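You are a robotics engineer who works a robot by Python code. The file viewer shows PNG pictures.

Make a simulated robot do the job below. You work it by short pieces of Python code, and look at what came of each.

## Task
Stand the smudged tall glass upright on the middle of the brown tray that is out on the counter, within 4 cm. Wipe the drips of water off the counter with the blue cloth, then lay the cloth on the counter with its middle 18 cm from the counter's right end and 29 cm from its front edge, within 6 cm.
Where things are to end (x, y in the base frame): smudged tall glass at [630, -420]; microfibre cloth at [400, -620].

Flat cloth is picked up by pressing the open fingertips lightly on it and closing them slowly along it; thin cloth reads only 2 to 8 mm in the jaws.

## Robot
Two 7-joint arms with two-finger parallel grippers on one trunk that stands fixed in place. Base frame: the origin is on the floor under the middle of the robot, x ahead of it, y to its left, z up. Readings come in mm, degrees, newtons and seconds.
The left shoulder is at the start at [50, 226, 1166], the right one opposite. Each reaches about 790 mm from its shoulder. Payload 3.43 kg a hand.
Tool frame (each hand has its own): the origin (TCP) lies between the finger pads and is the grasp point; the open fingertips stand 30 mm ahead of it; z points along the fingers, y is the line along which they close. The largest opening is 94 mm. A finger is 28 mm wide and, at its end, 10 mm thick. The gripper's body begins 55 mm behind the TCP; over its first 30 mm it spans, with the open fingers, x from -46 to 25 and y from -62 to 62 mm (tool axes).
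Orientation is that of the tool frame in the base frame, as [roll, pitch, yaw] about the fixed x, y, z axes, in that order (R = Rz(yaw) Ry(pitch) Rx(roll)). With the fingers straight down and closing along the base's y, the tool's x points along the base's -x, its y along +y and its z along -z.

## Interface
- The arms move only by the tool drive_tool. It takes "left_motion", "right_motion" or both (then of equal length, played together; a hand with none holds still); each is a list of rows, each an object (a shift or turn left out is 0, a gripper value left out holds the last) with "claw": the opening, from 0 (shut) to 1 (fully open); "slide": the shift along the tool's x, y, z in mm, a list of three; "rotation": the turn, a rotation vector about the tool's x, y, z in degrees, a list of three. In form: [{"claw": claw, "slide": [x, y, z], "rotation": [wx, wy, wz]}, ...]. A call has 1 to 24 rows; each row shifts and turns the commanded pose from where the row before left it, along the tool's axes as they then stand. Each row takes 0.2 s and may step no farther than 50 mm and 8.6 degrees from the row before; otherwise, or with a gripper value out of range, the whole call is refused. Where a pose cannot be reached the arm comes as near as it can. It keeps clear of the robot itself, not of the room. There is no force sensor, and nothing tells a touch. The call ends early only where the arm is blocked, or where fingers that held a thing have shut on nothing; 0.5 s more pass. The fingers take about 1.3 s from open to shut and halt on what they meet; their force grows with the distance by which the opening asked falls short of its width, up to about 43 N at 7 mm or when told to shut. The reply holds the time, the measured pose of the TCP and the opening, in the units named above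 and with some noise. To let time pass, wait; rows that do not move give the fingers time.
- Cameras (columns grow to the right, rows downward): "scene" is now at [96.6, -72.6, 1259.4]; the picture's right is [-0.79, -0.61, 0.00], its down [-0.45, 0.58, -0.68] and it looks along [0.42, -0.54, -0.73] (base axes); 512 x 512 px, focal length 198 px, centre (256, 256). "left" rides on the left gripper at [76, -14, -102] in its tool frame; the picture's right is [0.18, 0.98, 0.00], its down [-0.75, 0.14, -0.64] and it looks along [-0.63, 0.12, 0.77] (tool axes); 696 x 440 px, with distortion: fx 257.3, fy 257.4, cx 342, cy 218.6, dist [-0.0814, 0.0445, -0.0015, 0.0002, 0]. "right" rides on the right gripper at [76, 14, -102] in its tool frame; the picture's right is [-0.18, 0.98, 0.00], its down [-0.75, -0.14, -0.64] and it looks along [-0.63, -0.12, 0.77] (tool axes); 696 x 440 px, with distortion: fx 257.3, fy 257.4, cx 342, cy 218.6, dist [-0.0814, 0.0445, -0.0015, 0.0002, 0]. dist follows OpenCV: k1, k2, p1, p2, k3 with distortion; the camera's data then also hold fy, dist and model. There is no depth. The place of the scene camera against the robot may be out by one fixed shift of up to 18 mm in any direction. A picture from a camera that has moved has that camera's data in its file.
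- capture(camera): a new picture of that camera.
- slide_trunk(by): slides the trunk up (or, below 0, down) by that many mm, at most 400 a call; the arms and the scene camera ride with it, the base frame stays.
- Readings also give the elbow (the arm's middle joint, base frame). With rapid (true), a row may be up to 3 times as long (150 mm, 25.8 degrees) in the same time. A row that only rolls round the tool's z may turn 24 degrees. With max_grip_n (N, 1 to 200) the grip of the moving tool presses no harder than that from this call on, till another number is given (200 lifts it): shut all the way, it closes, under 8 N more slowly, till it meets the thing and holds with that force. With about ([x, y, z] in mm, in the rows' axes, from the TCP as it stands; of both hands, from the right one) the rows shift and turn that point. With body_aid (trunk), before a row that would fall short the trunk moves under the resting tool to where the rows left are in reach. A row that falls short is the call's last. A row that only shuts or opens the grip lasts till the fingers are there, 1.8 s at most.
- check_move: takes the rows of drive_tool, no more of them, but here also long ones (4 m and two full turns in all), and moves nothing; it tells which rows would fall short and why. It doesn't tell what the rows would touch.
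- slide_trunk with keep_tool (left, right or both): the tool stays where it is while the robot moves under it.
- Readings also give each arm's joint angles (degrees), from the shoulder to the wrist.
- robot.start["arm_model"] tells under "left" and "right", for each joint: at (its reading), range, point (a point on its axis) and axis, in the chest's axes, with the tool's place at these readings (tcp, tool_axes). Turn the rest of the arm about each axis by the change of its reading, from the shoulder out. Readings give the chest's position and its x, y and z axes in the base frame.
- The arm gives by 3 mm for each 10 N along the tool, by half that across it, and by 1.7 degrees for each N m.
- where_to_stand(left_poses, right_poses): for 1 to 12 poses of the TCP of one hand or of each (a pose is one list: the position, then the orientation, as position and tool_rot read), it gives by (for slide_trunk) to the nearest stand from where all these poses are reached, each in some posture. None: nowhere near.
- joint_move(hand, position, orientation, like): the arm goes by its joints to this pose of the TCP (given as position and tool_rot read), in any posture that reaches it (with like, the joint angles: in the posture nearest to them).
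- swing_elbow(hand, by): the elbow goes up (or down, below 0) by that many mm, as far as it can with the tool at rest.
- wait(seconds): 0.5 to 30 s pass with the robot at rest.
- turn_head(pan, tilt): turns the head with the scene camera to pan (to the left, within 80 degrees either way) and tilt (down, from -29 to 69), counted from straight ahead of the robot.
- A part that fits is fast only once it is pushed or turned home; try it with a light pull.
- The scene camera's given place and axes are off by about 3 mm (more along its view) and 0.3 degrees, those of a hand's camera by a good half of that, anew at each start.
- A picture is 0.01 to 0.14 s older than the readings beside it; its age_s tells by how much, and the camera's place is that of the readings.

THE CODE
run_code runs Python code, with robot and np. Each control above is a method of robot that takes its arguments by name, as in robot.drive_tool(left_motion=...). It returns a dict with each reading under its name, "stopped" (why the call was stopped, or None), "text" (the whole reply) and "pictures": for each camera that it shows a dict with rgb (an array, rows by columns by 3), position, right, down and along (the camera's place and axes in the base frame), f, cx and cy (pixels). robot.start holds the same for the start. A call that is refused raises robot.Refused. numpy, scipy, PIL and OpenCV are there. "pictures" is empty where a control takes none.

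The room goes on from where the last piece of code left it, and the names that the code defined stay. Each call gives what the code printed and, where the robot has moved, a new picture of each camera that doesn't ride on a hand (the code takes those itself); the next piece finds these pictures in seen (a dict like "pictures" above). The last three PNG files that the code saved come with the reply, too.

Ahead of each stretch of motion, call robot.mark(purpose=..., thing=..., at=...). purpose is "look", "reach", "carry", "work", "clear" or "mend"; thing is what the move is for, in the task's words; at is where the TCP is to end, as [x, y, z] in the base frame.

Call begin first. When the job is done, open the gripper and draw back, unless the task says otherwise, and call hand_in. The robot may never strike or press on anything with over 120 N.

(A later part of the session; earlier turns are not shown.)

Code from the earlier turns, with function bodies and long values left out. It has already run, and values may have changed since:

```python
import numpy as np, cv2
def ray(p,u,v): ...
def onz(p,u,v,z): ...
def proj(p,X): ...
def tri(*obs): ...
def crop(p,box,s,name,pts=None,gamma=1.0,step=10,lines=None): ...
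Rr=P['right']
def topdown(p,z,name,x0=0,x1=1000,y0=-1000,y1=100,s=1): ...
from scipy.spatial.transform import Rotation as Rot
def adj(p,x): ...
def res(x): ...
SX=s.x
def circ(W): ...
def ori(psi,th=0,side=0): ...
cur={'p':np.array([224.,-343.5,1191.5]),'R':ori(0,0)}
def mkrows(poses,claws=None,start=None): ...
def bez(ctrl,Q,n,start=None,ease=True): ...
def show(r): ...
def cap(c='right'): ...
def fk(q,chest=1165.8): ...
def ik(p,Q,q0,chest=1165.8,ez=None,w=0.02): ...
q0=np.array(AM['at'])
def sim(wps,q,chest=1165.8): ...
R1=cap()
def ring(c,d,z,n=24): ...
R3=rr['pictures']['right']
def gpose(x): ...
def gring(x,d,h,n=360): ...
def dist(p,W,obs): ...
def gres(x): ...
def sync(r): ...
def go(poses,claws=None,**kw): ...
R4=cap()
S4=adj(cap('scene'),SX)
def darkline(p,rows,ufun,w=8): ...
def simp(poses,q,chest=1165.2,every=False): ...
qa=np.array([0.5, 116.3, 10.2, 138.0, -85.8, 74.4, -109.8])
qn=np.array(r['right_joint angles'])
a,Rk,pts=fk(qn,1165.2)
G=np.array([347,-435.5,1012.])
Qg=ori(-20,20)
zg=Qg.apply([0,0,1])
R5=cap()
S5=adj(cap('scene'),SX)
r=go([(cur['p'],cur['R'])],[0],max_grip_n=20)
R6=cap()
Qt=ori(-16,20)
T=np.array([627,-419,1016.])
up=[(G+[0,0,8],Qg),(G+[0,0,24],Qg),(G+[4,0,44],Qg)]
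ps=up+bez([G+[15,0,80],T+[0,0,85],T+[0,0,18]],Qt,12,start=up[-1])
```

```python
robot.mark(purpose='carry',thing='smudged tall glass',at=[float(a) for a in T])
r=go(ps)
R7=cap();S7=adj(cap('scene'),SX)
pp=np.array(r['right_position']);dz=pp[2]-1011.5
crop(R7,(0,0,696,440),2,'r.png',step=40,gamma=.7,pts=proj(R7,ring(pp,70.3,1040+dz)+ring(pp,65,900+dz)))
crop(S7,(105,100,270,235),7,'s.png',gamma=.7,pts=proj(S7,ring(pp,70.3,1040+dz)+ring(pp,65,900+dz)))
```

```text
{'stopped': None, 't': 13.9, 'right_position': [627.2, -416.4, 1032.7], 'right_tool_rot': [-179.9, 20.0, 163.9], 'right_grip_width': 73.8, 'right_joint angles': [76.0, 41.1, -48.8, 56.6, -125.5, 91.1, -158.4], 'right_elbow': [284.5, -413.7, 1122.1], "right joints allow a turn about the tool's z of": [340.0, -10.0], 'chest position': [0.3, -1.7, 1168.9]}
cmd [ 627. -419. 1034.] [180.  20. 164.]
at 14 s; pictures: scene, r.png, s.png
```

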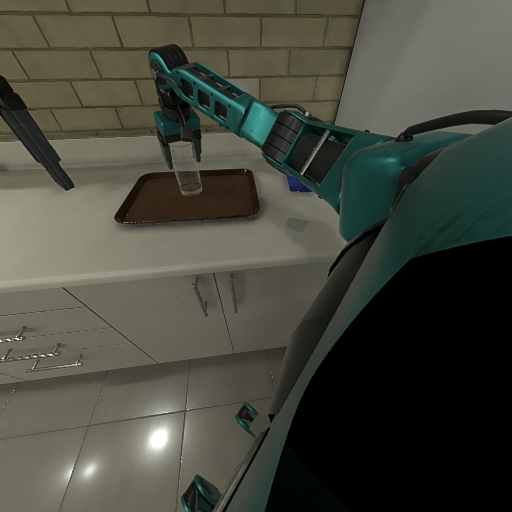

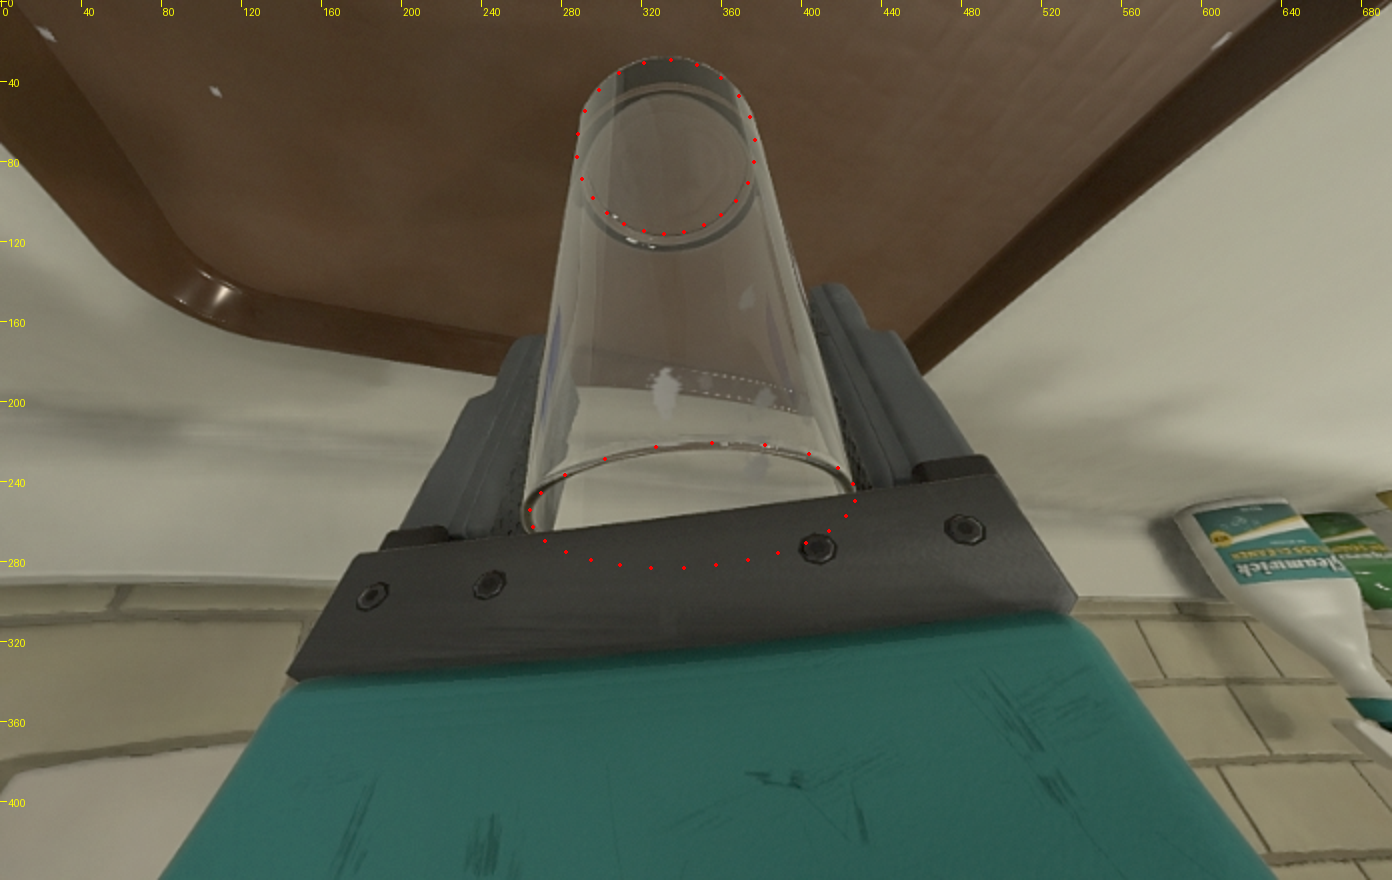

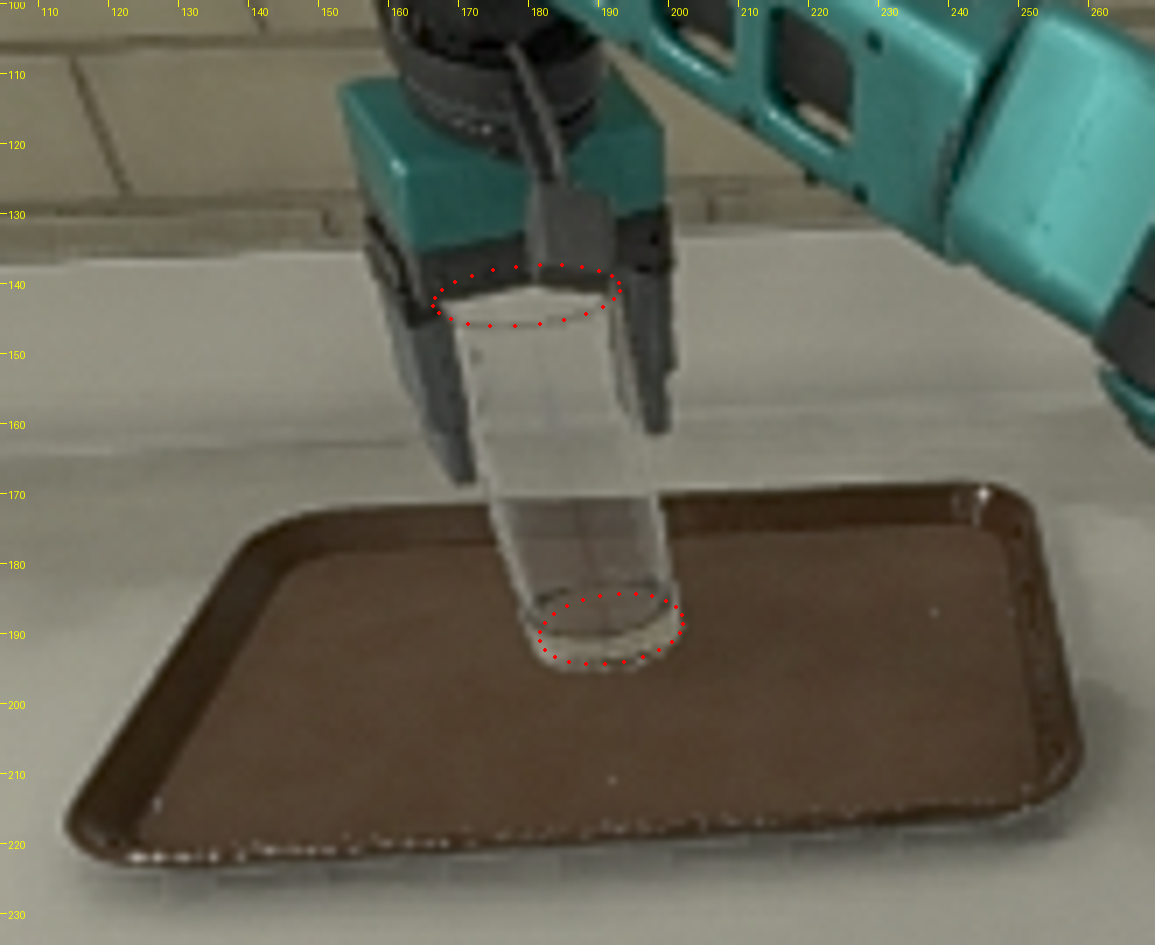

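```python
f1=tri((Rr,278.4,253),(R1,289,196),(R7,107.3,45.2),(R4,330,186.7));f2=tri((Rr,263.4,246),(R1,271,193.5),(R7,22.5,16.3),(R4,308.7,190));print(f1,f2)
zf=(f1[0][2]+f2[0][2])/2;assert 899<zf<909
T=np.array([627,-420,1011.5+(zf-900)-0.3])
p=cur['p'].copy()
r=go([(p+(T-p)*a,Qt) for a in(.3,.6,.82,.94,1)])
R8=cap();pp=np.array(r['right_position']);dz=pp[2]-1011.5
crop(R8,(0,0,696,440),2,'r.png',step=40,gamma=.7,pts=proj(R8,ring(pp,70.3,1040+dz)+ring(pp,65,900+dz)))
topdown(R4,915,'c1.png',x0=280,x1=560,y0=-880,y1=-580,s=4)
crop(R5,(95,170,225,280),9,'c2.png',gamma=.6)
```

```text
(array([ 541.9, -547.4,  898.8]), [np.float64(3.7), np.float64(3.1), np.float64(2.1), np.float64(8.3)]) (array([ 516.4, -573.6,  901.1]), [np.float64(0.9), np.float64(0.4), np.float64(0.0), np.float64(0.9)])
{'stopped': None, 't': 15.1, 'right_position': [628.3, -418.5, 1015.8], 'right_tool_rot': [179.9, 20.0, 163.8], 'right_grip_width': 73.8, 'right_joint angles': [74.1, 41.4, -49.1, 56.5, -125.2, 88.7, -158.4], 'right_elbow': [284.3, -416.5, 1112.7], "right joints allow a turn about the tool's z of": [340.0, -10.0], 'chest position': [0.1, 1.0, 1167.9]}
cmd [ 627.  -420.  1011.2] [-180.   20.  164.]
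at 15 s; pictures: scene, r.png, c1.png, c2.png
```

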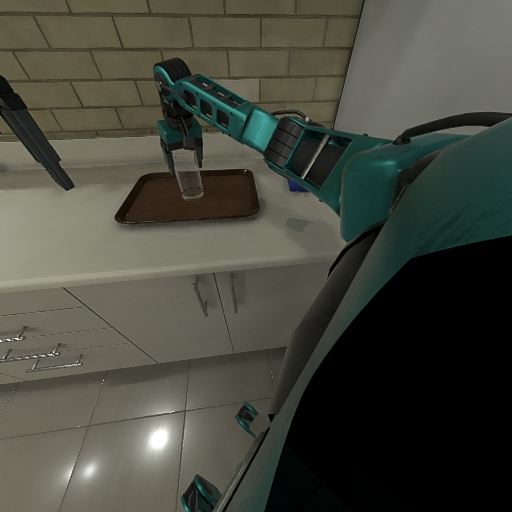

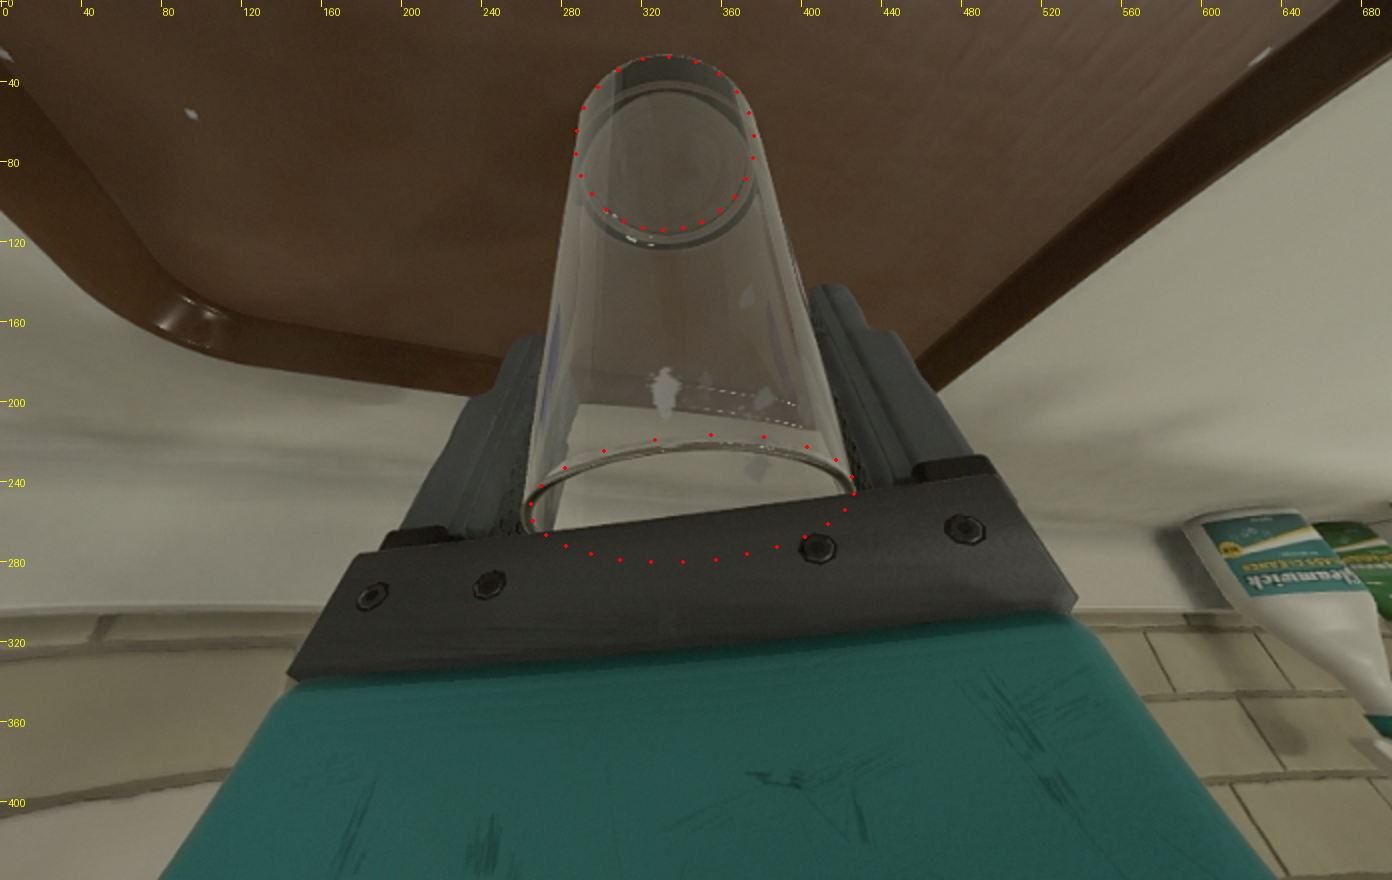

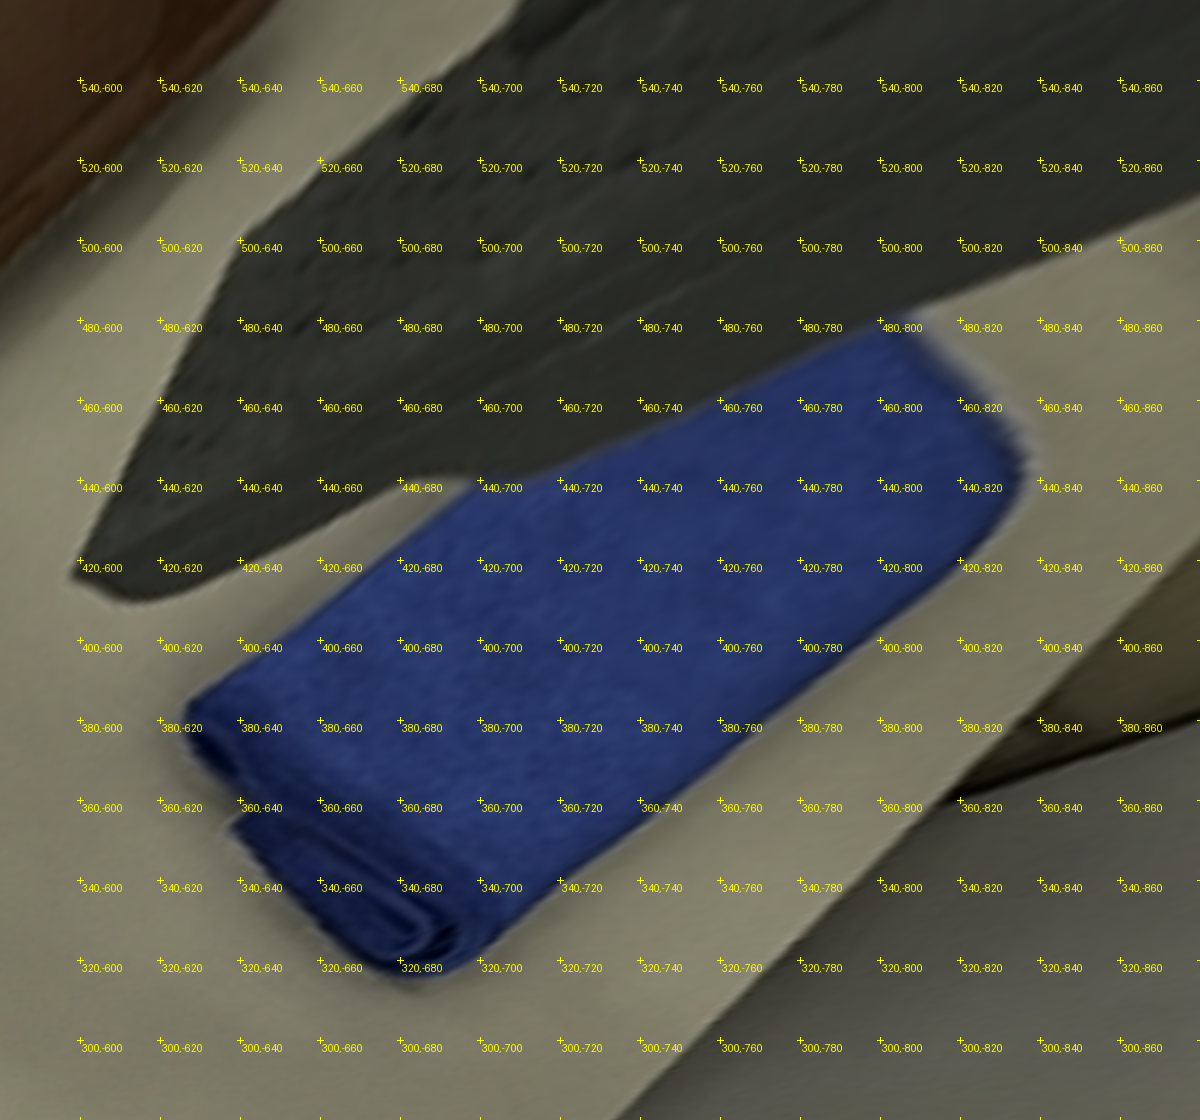

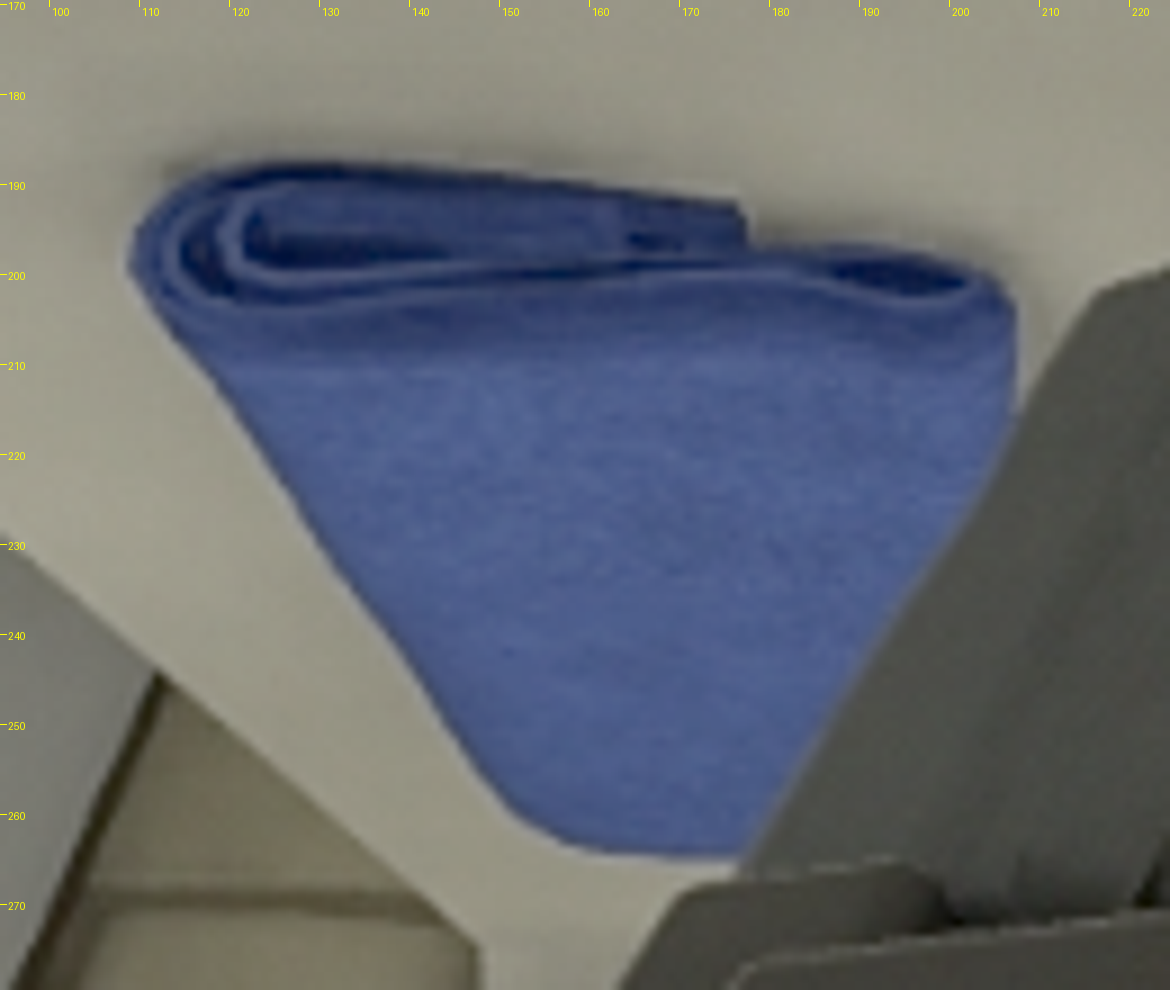

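```python
qn=np.array(r['right_joint angles']);zt=Qt.apply([0,0,1])
C=np.array([406,-729,935.])
for th in (15,20,25):
    print('tilt',th)
    Qc=ori(-52.3,th);zc=Qc.apply([0,0,1])
    p0=T+[0,0,4]
    a=[(p0-zt*d,Qt) for d in(10,30,55,80)]
    b=bez([p0-zt*125,C-zc*220+[20,30,0],C-zc*90],Qc,14,start=a[-1])
    c=bez([C],Qc,4,start=b[-1])
    d=bez([[300,-515,950]],Qc,8,start=c[-1]);e=bez([[250,-450,935]],Qc,3,start=d[-1])
    q=qn
    for seg in(a,b[:7],b[7:],c,d[:4],d[4:],e):q=simp(seg,q,1168)
    print(robot.check_move(right_motion=mkrows(a+b+c))['text'])
print([p[0].round() for p in b])
```

```text
tilt 15
[ 601. -412. 1090.] [  80.   45.  -47.   65. -123.   99. -156.] 0.0 elbow [ 275. -429. 1140.] wall 316
[ 474. -561. 1116.] [  74.   69.  -41.   74. -116.  106. -151.] 0.0 elbow [ 172. -504. 1150.] wall 190
[ 392. -711. 1022.] [  61.   80.  -43.   57. -110.   88. -155.] 0.0 elbow [ 114. -523. 1149.] wall 136
[ 406. -729.  935.] [  55.   73.  -45.   44. -109.   76. -160.] 0.0 elbow [ 141. -513. 1121.] wall 162
[ 353. -622.  942.] [  41.   98.  -55.   90.  -95.   66. -131.] 0.0 elbow [  42. -529. 1195.] wall 80
[ 300. -515.  950.] [  41.  110.  -60.  120. -100.   62. -109.] 0.0 elbow [-1.000e+00 -5.170e+02  1.242e+03] wall 59
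[ 250. -450.  935.] [  41.  116.  -66.  137. -109.   59.  -93.] 0.0 elbow [ -19. -507. 1261.] wall 53
every row is in reach
tilt 20
[ 601. -412. 1090.] [  80.   45.  -47.   65. -123.   99. -156.] 0.0 elbow [ 275. -429. 1140.] wall 316
[ 468. -555. 1113.] [  71.   72.  -40.   80. -115.  104. -148.] 0.0 elbow [ 157. -510. 1148.] wall 176
[ 387. -705. 1020.] [  56.   87.  -47.   67. -105.   80. -149.] 0.0 elbow [  83. -528. 1162.] wall 110
[ 406. -729.  935.] [  51.   78.  -50.   52. -105.   69. -154.] 0.0 elbow [ 118. -520. 1131.] wall 140
[ 353. -622.  942.] [  43.  100.  -59.   94. -100.   61. -126.] 0.0 elbow [  33. -528. 1201.] wall 75
[ 300. -515.  950.] [  43.  111.  -63.  123. -108.   61. -103.] 0.0 elbow [  -7. -515. 1242.] wall 56
[ 250. -450.  935.] [  43.  116.  -69.  140. -118.   60.  -87.] 0.0 elbow [ -23. -507. 1257.] wall 50
every row is in reach
tilt 25
[ 601. -412. 1090.] [  80.   45.  -47.   65. -123.   99. -156.] 0.0 elbow [ 275. -429. 1140.] wall 316
[ 462. -549. 1110.] [  68.   75.  -40.   86. -114.  101. -145.] 0.0 elbow [ 142. -515. 1148.] wall 161
[ 383. -699. 1017.] [  54.   93.  -52.   75. -104.   72. -143.] 0.0 elbow [  59. -530. 1177.] wall 92
[ 406. -729.  935.] [  50.   83.  -56.   59. -104.   62. -149.] 0.0 elbow [ 100. -525. 1141.] wall 125
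[ 353. -622.  942.] [  45.  102.  -63.   98. -107.   57. -120.] 0.0 elbow [  25. -527. 1206.] wall 70
[ 300. -515.  950.] [  45.  112.  -66.  126. -116.   60.  -97.] 0.0 elbow [ -12. -515. 1240.] wall 53
[ 250. -450.  935.] [  45.  115.  -73.  143. -127.   62.  -81.] 0.0 elbow [ -25. -509. 1251.] wall 48
every row is in reach
[array([ 594., -415., 1099.]), array([ 581., -425., 1107.]), array([ 563., -441., 1112.]), array([ 540., -463., 1116.]), array([ 515., -489., 1117.]), array([ 489., -518., 1115.]), array([ 462., -549., 1110.]), array([ 438., -580., 1101.]), array([ 416., -611., 1089.]), array([ 399., -639., 1074.]), array([ 388., -663., 1057.]), array([ 383., -681., 1040.]), array([ 382., -693., 1026.]), array([ 383., -699., 1017.])]
at 15 s; pictures: scene
```

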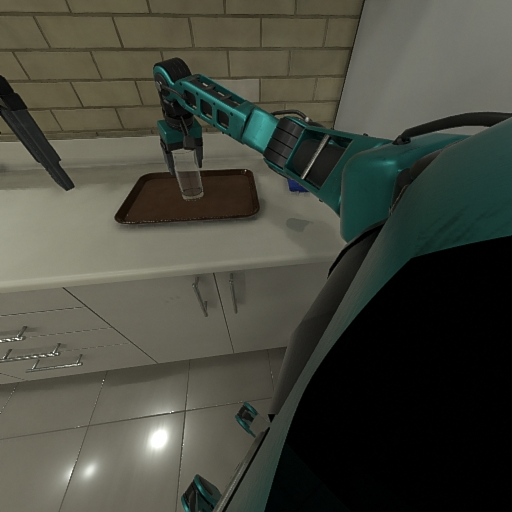

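```python
Qc=ori(-52.3,15);zc=Qc.apply([0,0,1])
p0=T+[0,0,4]
robot.mark(purpose='clear',thing='smudged tall glass',at=[float(a) for a in p0-zt*88])
a=[(cur['p'].copy(),Qt)]+[(p0-zt*d,Qt) for d in(6,26,50,73,88)]
r=go(a,[1]+[None]*5)
if not r['stopped'] and r['right_grip_width']>90:
    robot.mark(purpose='reach',thing='blue cloth',at=[float(a) for a in C])
    r=go(bez([p0-zt*120,C-zc*220+[20,30,0],C-zc*65],Qc,15))
R9=cap();S9=adj(cap('scene'),SX)
crop(R9,(0,0,696,440),2,'r.png',step=40,gamma=.7)
topdown(R9,912,'c1.png',x0=280,x1=560,y0=-880,y1=-580,s=4)
crop(S9,(105,100,270,235),7,'s.png',gamma=.7,pts=proj(S9,ring([630,-420],70.3,1044)+ring([630,-420],65,904)))
```

```text
{'stopped': None, 't': 17.2, 'right_position': [597.3, -413.3, 1100.1], 'right_tool_rot': [179.8, 20.0, 164.3], 'right_grip_width': 93.9, 'right_joint angles': [80.9, 45.2, -48.2, 65.1, -122.0, 100.1, -155.7], 'right_elbow': [275.2, -432.7, 1146.5], "right joints allow a turn about the tool's z of": [340.0, -20.0], 'chest position': [0.3, 0.5, 1167.7]}
cmd [ 598.1 -411.7 1097.8] [-180.   20.  164.]
{'stopped': None, 't': 20.6, 'right_position': [396.9, -716.9, 995.7], 'right_tool_rot': [179.9, 15.1, 127.9], 'right_grip_width': 93.9, 'right_joint angles': [61.0, 79.2, -48.2, 53.5, -108.0, 83.5, -156.4], 'right_elbow': [117.5, -521.3, 1148.9], "right joints allow a turn about the tool's z of": [330.0, -10.0], 'chest position': [0.4, -0.4, 1168.5]}
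cmd [ 395.7 -715.7  997.8] [180.   15.  127.7]
at 21 s; pictures: scene, r.png, c1.png, s.png
```

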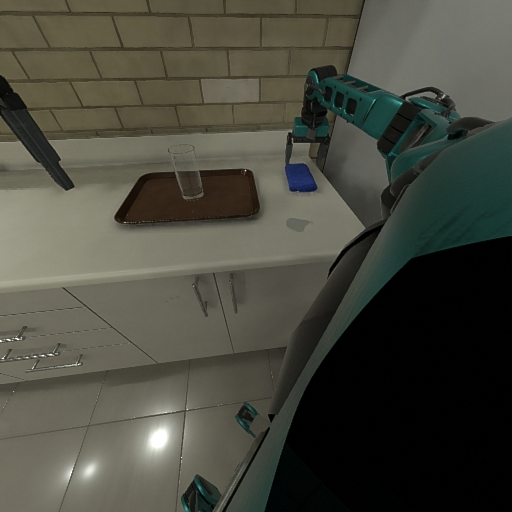

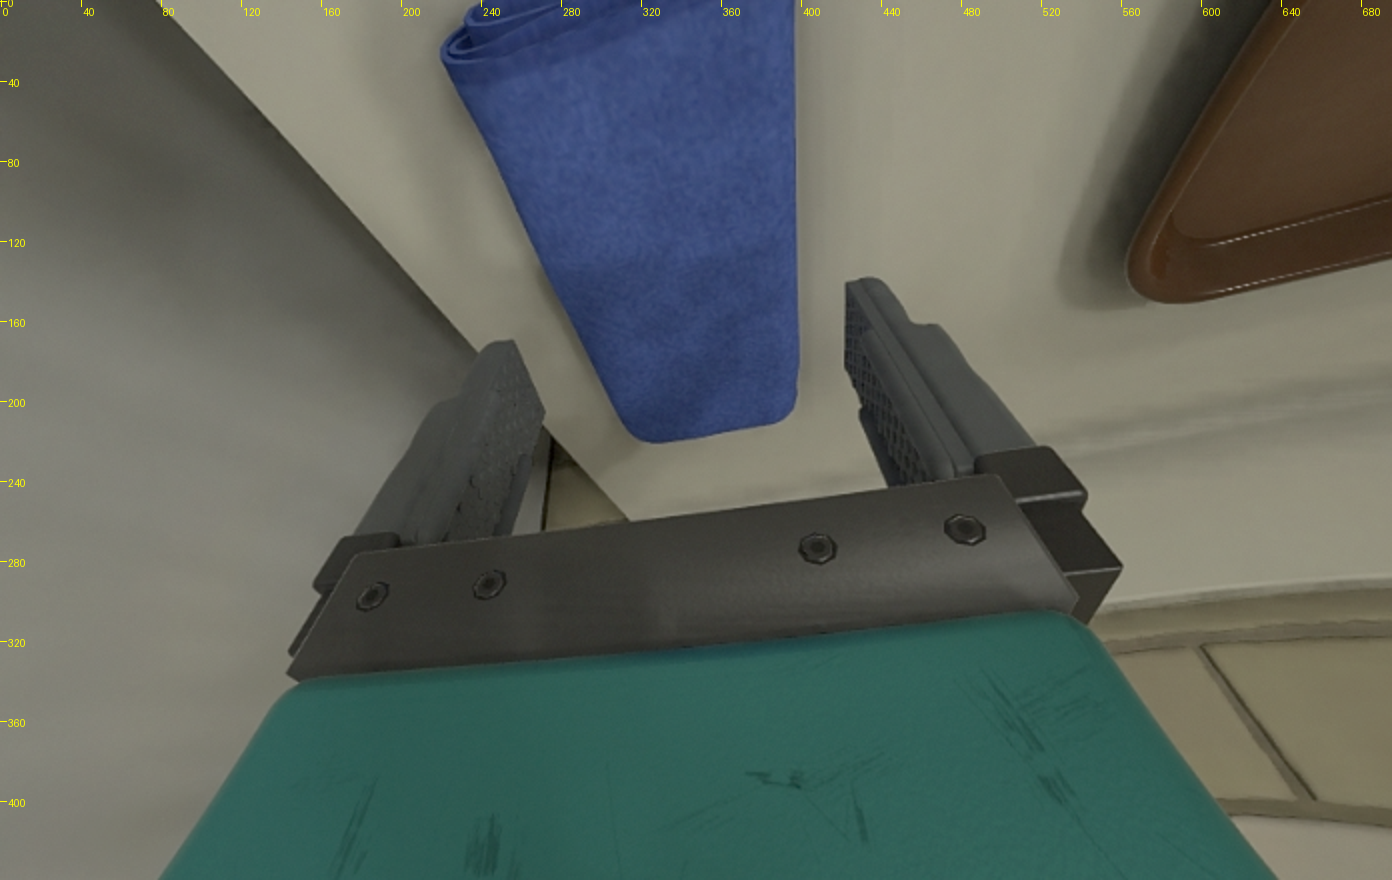

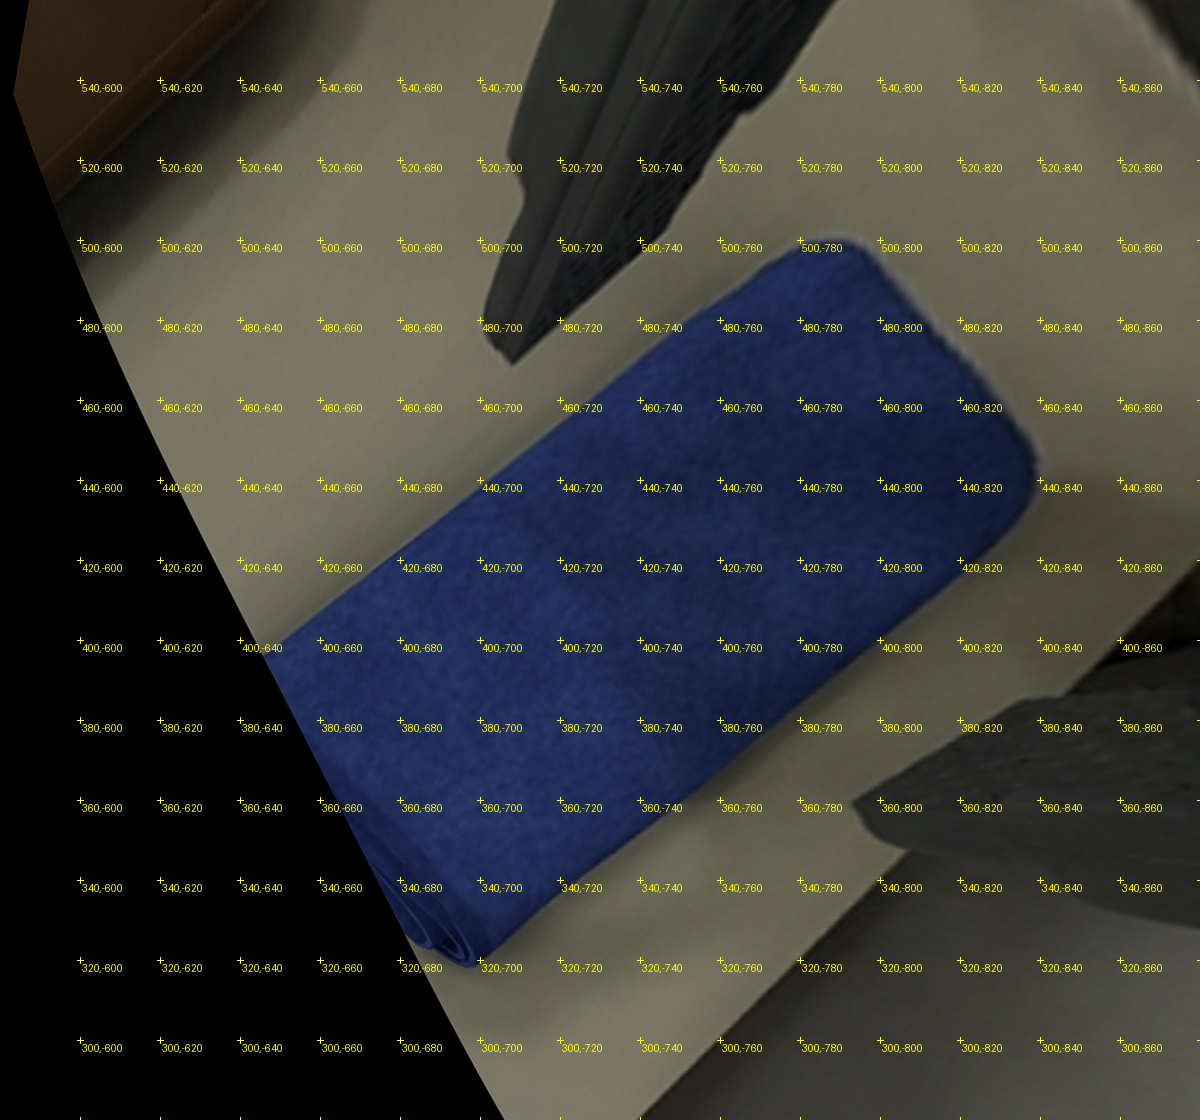

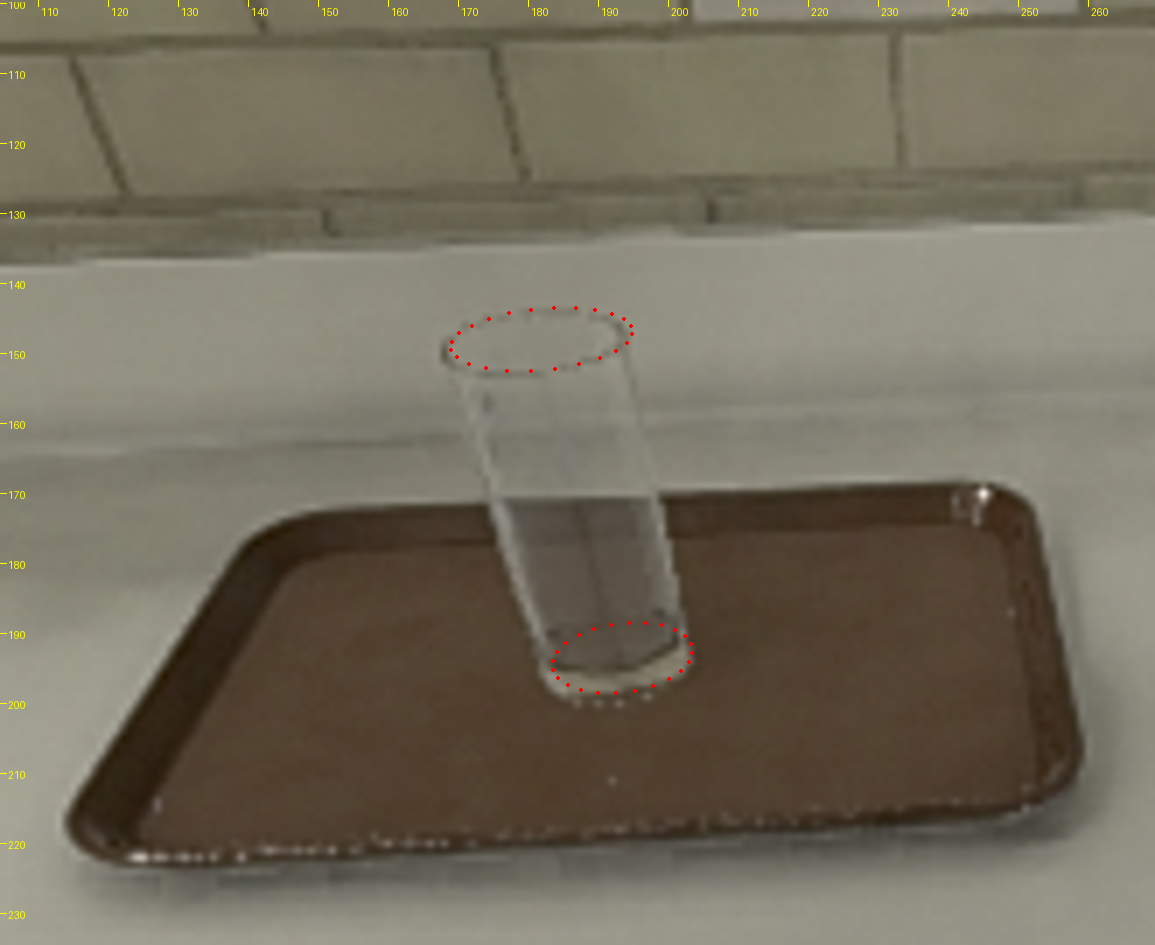

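```python
def blue(p):
    a=p['rgb'].astype(float);return (a[...,2]-a[...,0])/(a.sum(2)+1)
g=R9['rgb'][...,0].astype(float)
Ls,Rs=[],[]
for v in range(45,185,5):
    m=np.where(blue(R9)[v]>.12)[0];a_,b_=m.min(),m.max()
    def sub(u0,s):
        out=g[v,u0+s*5];inn=g[v,u0-s*3];th=(out+inn)/2
        for u in range(u0-s*3,u0+s*5,s):
            if (g[v,u]-th)*(g[v,u+s]-th)<=0:return u+s*(th-g[v,u])/(g[v,u+s]-g[v,u]+1e-9)
    Rs.append((sub(a_,-1),v));Ls.append((sub(b_,1),v))
fw=np.array([np.cos(np.radians(-52.3)),np.sin(np.radians(-52.3)),0]);nl=np.array([-fw[1],fw[0],0])
for z in(905,912,920,925):
    o=[]
    for E in(Ls,Rs):
        W=np.array([onz(R9,*e,z) for e in E])-C;k=np.polyfit(W@fw,W@nl,1);o+=[round(k[1],1),round(np.degrees(k[0]),1)]
    print(z,o,'width',round(o[0]-o[2],1),'mid',round((o[0]+o[2])/2,1))
print('top near right',tri((R5,124,203.7),(R9,228,32),(R4,160,162)))
print('inner top',tri((R5,126,199.8),(R9,238,16)))
print('step',tri((R5,176.5,192),(Rr,193,194.5),(R3,164.5,168.5),(R1,174,162.7)))
print('left loop',tri((R5,195,200.7),(R3,178,175.7),(Rr,202,203.5)))
crop(R9,(205,0,325,70),10,'c2.png',gamma=.6)
crop(R4,(140,140,240,200),12,'c3.png',gamma=.6)
Rm=Rot.from_euler('xyz',r['right_tool_rot'],degrees=True);pm=np.array(r['right_position'])
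crop(R9,(200,110,500,290),5,'r.png',pts=proj(R9,[pm+Rm.apply([x,y,30]) for x in(-14,14) for y in(-47,47)]),gamma=.7)
print((pm-C)@nl)
```

```text
905 [np.float64(44.8), np.float64(0.7), np.float64(-52.1), np.float64(0.7)] width 96.9 mid -3.7
912 [np.float64(43.6), np.float64(0.7), np.float64(-49.3), np.float64(0.7)] width 92.9 mid -2.8
920 [np.float64(42.2), np.float64(0.7), np.float64(-46.1), np.float64(0.7)] width 88.3 mid -1.9
925 [np.float64(41.4), np.float64(0.7), np.float64(-44.1), np.float64(0.7)] width 85.5 mid -1.4
top near right (array([ 329.2, -691.4,  918.4]), [np.float64(3.1), np.float64(6.7), np.float64(3.6)])
inner top (array([ 328.6, -686.4,  914.9]), [np.float64(2.3), np.float64(2.3)])
step (array([ 367.7, -664.1,  889.8]), [np.float64(1.1), np.float64(0.8), np.float64(2.0), np.float64(1.7)])
left loop (array([ 385.5, -651.1,  897.1]), [np.float64(1.8), np.float64(2.0), np.float64(1.2)])
0.19934303624439484
at 21 s; pictures: c2.png, c3.png, r.png
```

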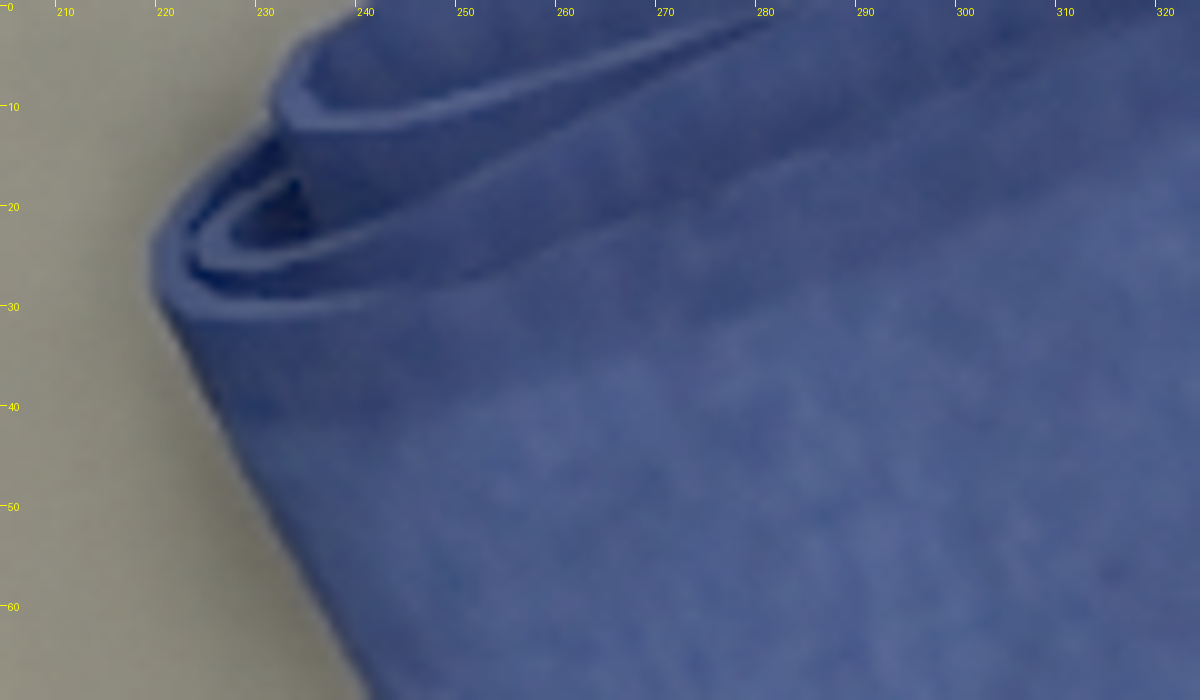

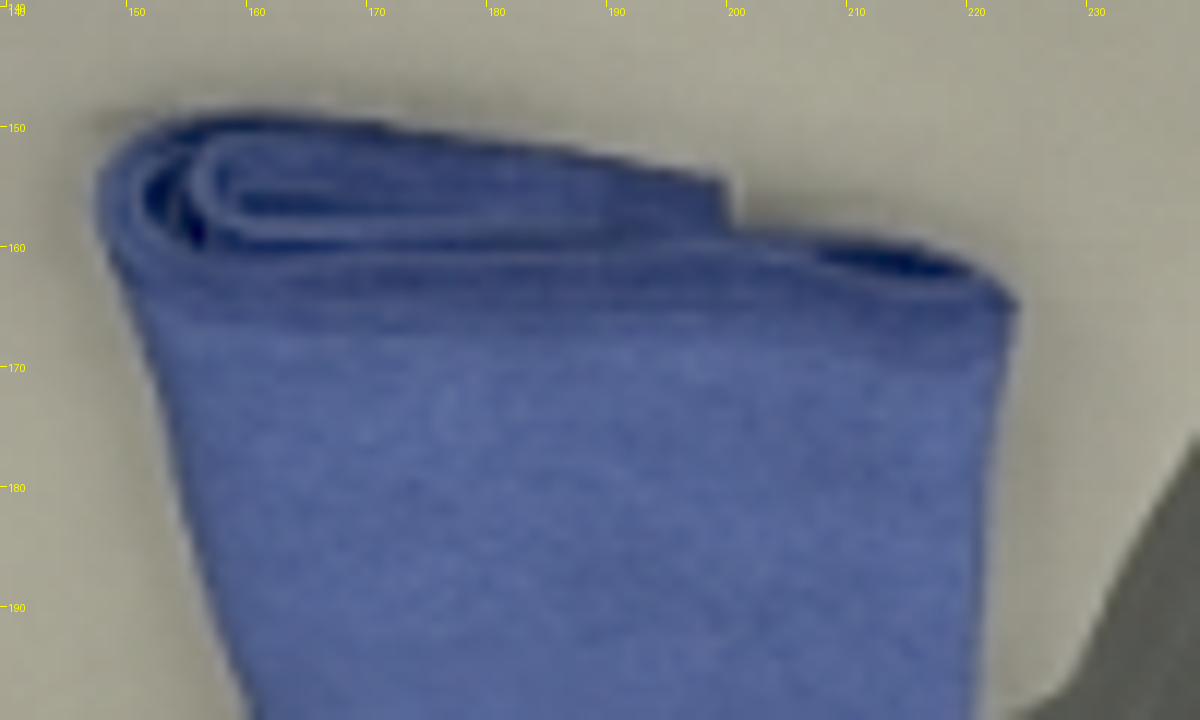

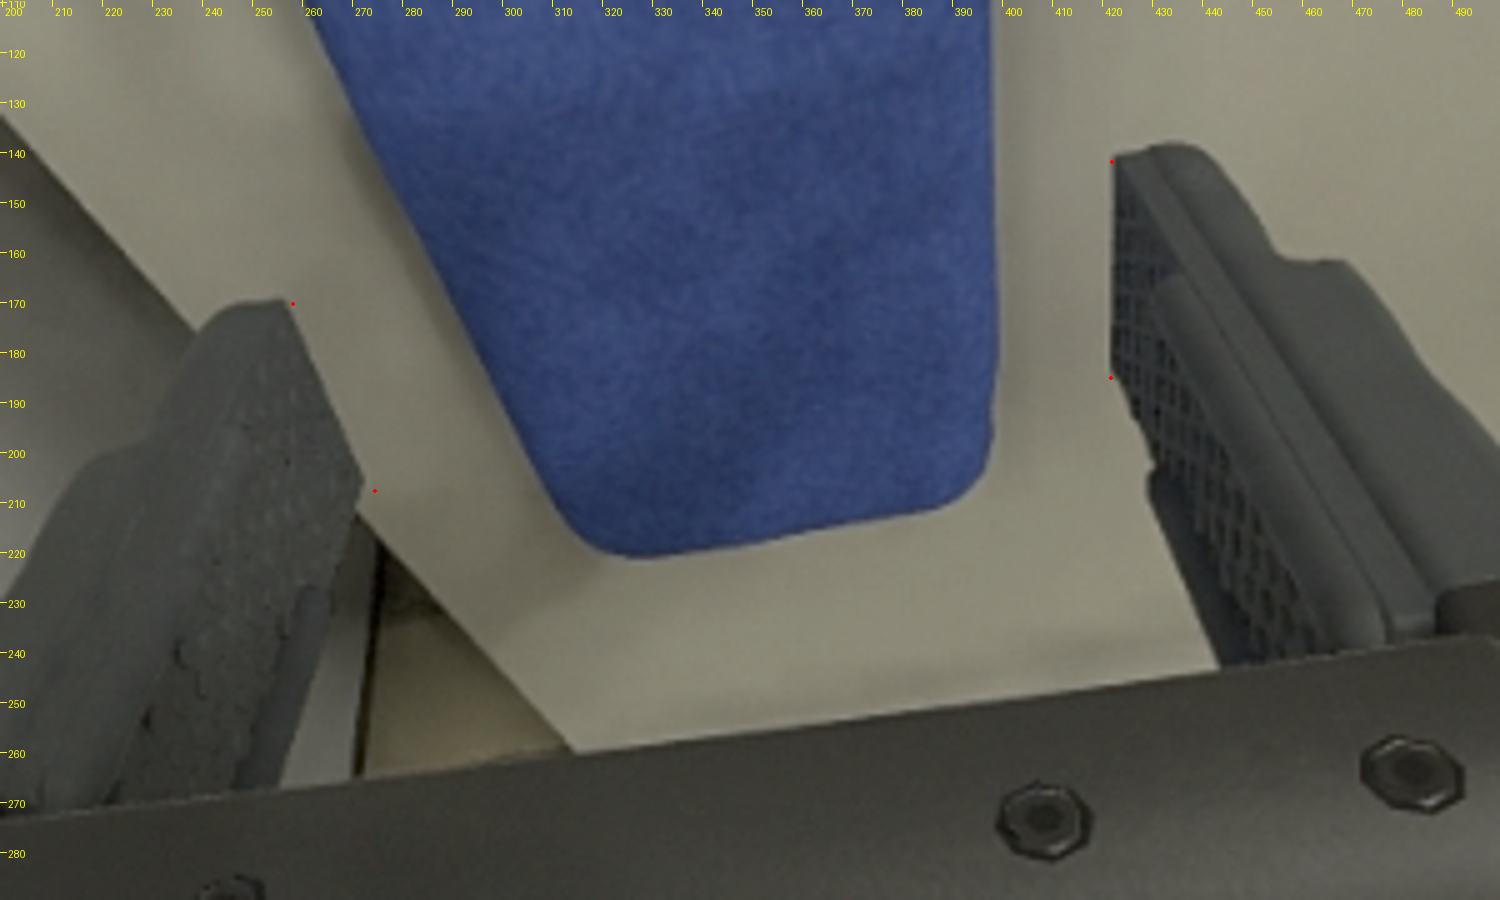

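```python
qn=np.array(r['right_joint angles'])
def swing(q,p,Q,dz,chest=1168):
    z0=fk(q,chest)[2][3,2]
    for a in np.linspace(0,1,12)[1:]:
        for _ in range(2):q,e=ik(p,Q,q,chest,ez=z0+dz*a)
    return q
C2=C-fw*10-nl*2.5;C2[2]=936
for dz in(0,-40,-65,-85):
    q=swing(qn,cur['p'],cur['R'],dz);print('swing',dz,q.round(),fk(q,1168)[2][3].round())
    Q2=ori(-51.6,7);Q3=ori(-48,0)
    c=bez([C2],Q2,5);d=bez([[290,-500,938]],Q3,8,start=c[-1]);e=bez([[245,-452,938]],Q3,3,start=d[-1]);f=bez([[390,-610,938]],Q3,6,start=e[-1]);h=bez([[375,-590,1050]],Q3,6,start=f[-1])
    for seg in(c,d[:4],d[4:],e,f,h):q=simp(seg,q,1168)
print(robot.check_move(right_motion=mkrows(c))['text'])
```

```text
swing 0 [  60.   79.  -47.   54. -109.   84. -156.] [ 118. -522. 1145.]
[ 398. -723.  936.] [  64.   68.  -49.   33. -111.   84. -168.] 0.0 elbow [ 169. -503. 1125.] wall 189
[ 344. -611.  937.] [  45.   94.  -56.   83.  -88.   77. -140.] 0.0 elbow [  56. -530. 1178.] wall 90
[ 290. -500.  938.] [  44.  106.  -61.  112.  -85.   71. -123.] 0.0 elbow [  12. -523. 1222.] wall 63
[ 245. -452.  938.] [  44.  114.  -65.  127.  -87.   66. -115.] 0.0 elbow [ -17. -511. 1249.] wall 51
[ 390. -610.  938.] [  53.   81.  -54.   69.  -95.   88. -145.] 0.0 elbow [ 109. -523. 1139.] wall 132
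[ 375. -590. 1050.] [  64.   84.  -47.   77.  -97.  106. -141.] 0.0 elbow [  99. -526. 1160.] wall 123
swing -40 [  42.   71.  -10.   54. -128.   93. -161.] [ 134. -511. 1105.]
[ 398. -723.  936.] [  55.   63.  -17.   33. -134.   90. -172.] 0.0 elbow [ 179. -493. 1102.] wall 203
[ 344. -611.  937.] [  -1.   67.   22.   83. -119.  103. -147.] 0.0 elbow [  67. -507. 1053.] wall 114
[ 290. -500.  938.] [ -17.   56.   36.  112. -116.  115. -131.] 0.0 elbow [  20. -485. 1012.] wall 96
[ 245. -452.  938.] [ -30.   53.   45.  127. -112.  115. -123.] 0.0 elbow [ -24. -475. 1010.] wall 72
[ 390. -610.  938.] [  26.   67.   -5.   69. -118.  103. -150.] 0.0 elbow [ 121. -505. 1070.] wall 153
[ 375. -590. 1050.] [  40.   76.  -12.   77. -109.  115. -143.] 0.0 elbow [ 115. -520. 1121.] wall 139
swing -65 [  42.   63.    6.   54. -143.   99. -166.] [ 155. -498. 1080.]
[ 398. -723.  936.] [  55.   62.  -14.   33. -136.   91. -172.] 0.0 elbow [ 181. -492. 1100.] wall 205
[ 344. -611.  937.] [   2.   64.   23.   83. -122.  106. -148.] 0.0 elbow [  72. -502. 1043.] wall 121
[ 290. -500.  938.] [ -17.   56.   36.  112. -116.  115. -131.] 0.0 elbow [  20. -485. 1012.] wall 96
[ 245. -452.  938.] [ -30.   53.   45.  127. -112.  115. -123.] 0.0 elbow [ -24. -475. 1010.] wall 72
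[ 390. -610.  938.] [  26.   67.   -5.   69. -118.  103. -150.] 0.0 elbow [ 121. -505. 1070.] wall 153
[ 375. -590. 1050.] [  40.   76.  -12.   77. -109.  115. -143.] 0.0 elbow [ 115. -520. 1121.] wall 139
swing -85 [  44.   57.   16.   54. -157.  102. -172.] [ 175. -484. 1066.]
[ 398. -723.  936.] [  55.   62.  -14.   33. -136.   91. -172.] 0.0 elbow [ 181. -492. 1100.] wall 205
[ 344. -611.  937.] [   2.   64.   23.   83. -122.  106. -148.] 0.0 elbow [  72. -502. 1043.] wall 121
[ 290. -500.  938.] [ -17.   56.   36.  112. -116.  115. -131.] 0.0 elbow [  20. -485. 1012.] wall 96
[ 245. -452.  938.] [ -30.   53.   45.  127. -112.  115. -123.] 0.0 elbow [ -24. -475. 1010.] wall 72
[ 390. -610.  938.] [  26.   67.   -5.   69. -118.  103. -150.] 0.0 elbow [ 121. -505. 1070.] wall 153
[ 375. -590. 1050.] [  40.   76.  -12.   77. -109.  115. -143.] 0.0 elbow [ 115. -520. 1121.] wall 139
every row is in reach
at 21 s; pictures: scene
```

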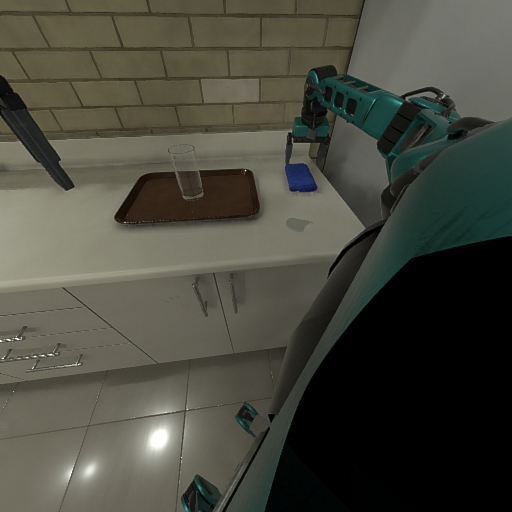

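```python
for dz in(30,50,70):
    q=swing(qn,cur['p'],cur['R'],dz);print('swing',dz,q.round(),fk(q,1168)[2][3].round())
    Q2=ori(-51.6,8);Q3=ori(-48,0)
    c=bez([C2],Q2,5);d=bez([[290,-500,938]],Q3,8,start=c[-1]);e=bez([[245,-452,938]],Q3,3,start=d[-1]);f=bez([[390,-610,938]],Q3,6,start=e[-1]);h=bez([[375,-590,1050]],Q3,6,start=f[-1])
    for seg in(c,d[:4],d[4:],e,f,h):q=simp(seg,q,1168)
```

```text
swing 30 [  98.   82.  -98.   54.  -96.   78. -155.] [ 114. -523. 1175.]
[ 398. -723.  936.] [  87.   72.  -99.   35.  -83.   75. -165.] 0.0 elbow [ 162. -509. 1159.] wall 179
[ 344. -611.  937.] [  91.   93.  -98.   83.  -92.   79. -140.] 0.0 elbow [  52. -530. 1165.] wall 87
[ 290. -500.  938.] [  90.  103.  -98.  112.  -93.   83. -123.] 0.0 elbow [-1.000e+00 -5.260e+02  1.165e+03] wall 52
[ 245. -452.  938.] [  89.  111.  -98.  127.  -95.   83. -115.] 0.0 elbow [ -40. -517. 1166.] wall 31
[ 390. -610.  938.] [  90.   82.  -98.   69.  -87.   83. -145.] 0.0 elbow [ 111. -524. 1165.] wall 133
[ 375. -590. 1050.] [ 102.   85.  -89.   77.  -92.  102. -141.] 0.0 elbow [  94. -527. 1177.] wall 119
swing 50 [ 123.   80. -131.   54.  -87.   73. -154.] [ 115. -522. 1195.]
[ 398. -723.  936.] [ 102.   70. -129.   35.  -66.   70. -167.] 0.0 elbow [ 168. -506. 1179.] wall 186
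[ 344. -611.  937.] [ 118.   94. -124.   83.  -94.   81. -140.] 0.0 elbow [  51. -530. 1156.] wall 86
[ 290. -500.  938.] [ 118.  106. -119.  112.  -98.   90. -124.] 0.0 elbow [  -4. -523. 1129.] wall 53
[ 245. -452.  938.] [ 116.  114. -117.  127. -100.   94. -117.] 0.0 elbow [ -44. -510. 1112.] wall 34
[ 390. -610.  938.] [ 111.   81. -124.   69.  -82.   79. -146.] 0.0 elbow [ 113. -523. 1181.] wall 135
[ 375. -590. 1050.] [ 125.   85. -116.   77.  -89.  100. -141.] 0.0 elbow [  92. -527. 1187.] wall 118
swing 70 [ 133.   77. -147.   54.  -81.   70. -155.] [ 118. -520. 1209.]
[ 398. -723.  936.] [ 106.   68. -141.   35.  -58.   68. -168.] 0.0 elbow [ 173. -503. 1188.] wall 191
[ 344. -611.  937.] [ 131.   95. -135.   83.  -95.   83. -140.] 0.0 elbow [  51. -530. 1150.] wall 86
[ 290. -500.  938.] [ 130.  108. -128.  112. -100.   95. -124.] 0.0 elbow [  -3. -519. 1108.] wall 55
[ 245. -452.  938.] [ 127.  117. -124.  127. -103.   99. -118.] 0.0 elbow [ -42. -504. 1085.] wall 39
[ 390. -610.  938.] [ 120.   80. -135.   69.  -80.   77. -146.] 0.0 elbow [ 115. -522. 1189.] wall 137
[ 375. -590. 1050.] [ 136.   84. -127.   77.  -88.   99. -141.] 0.0 elbow [  91. -526. 1193.] wall 117
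at 21 s; pictures: none, as the robot has not moved
```

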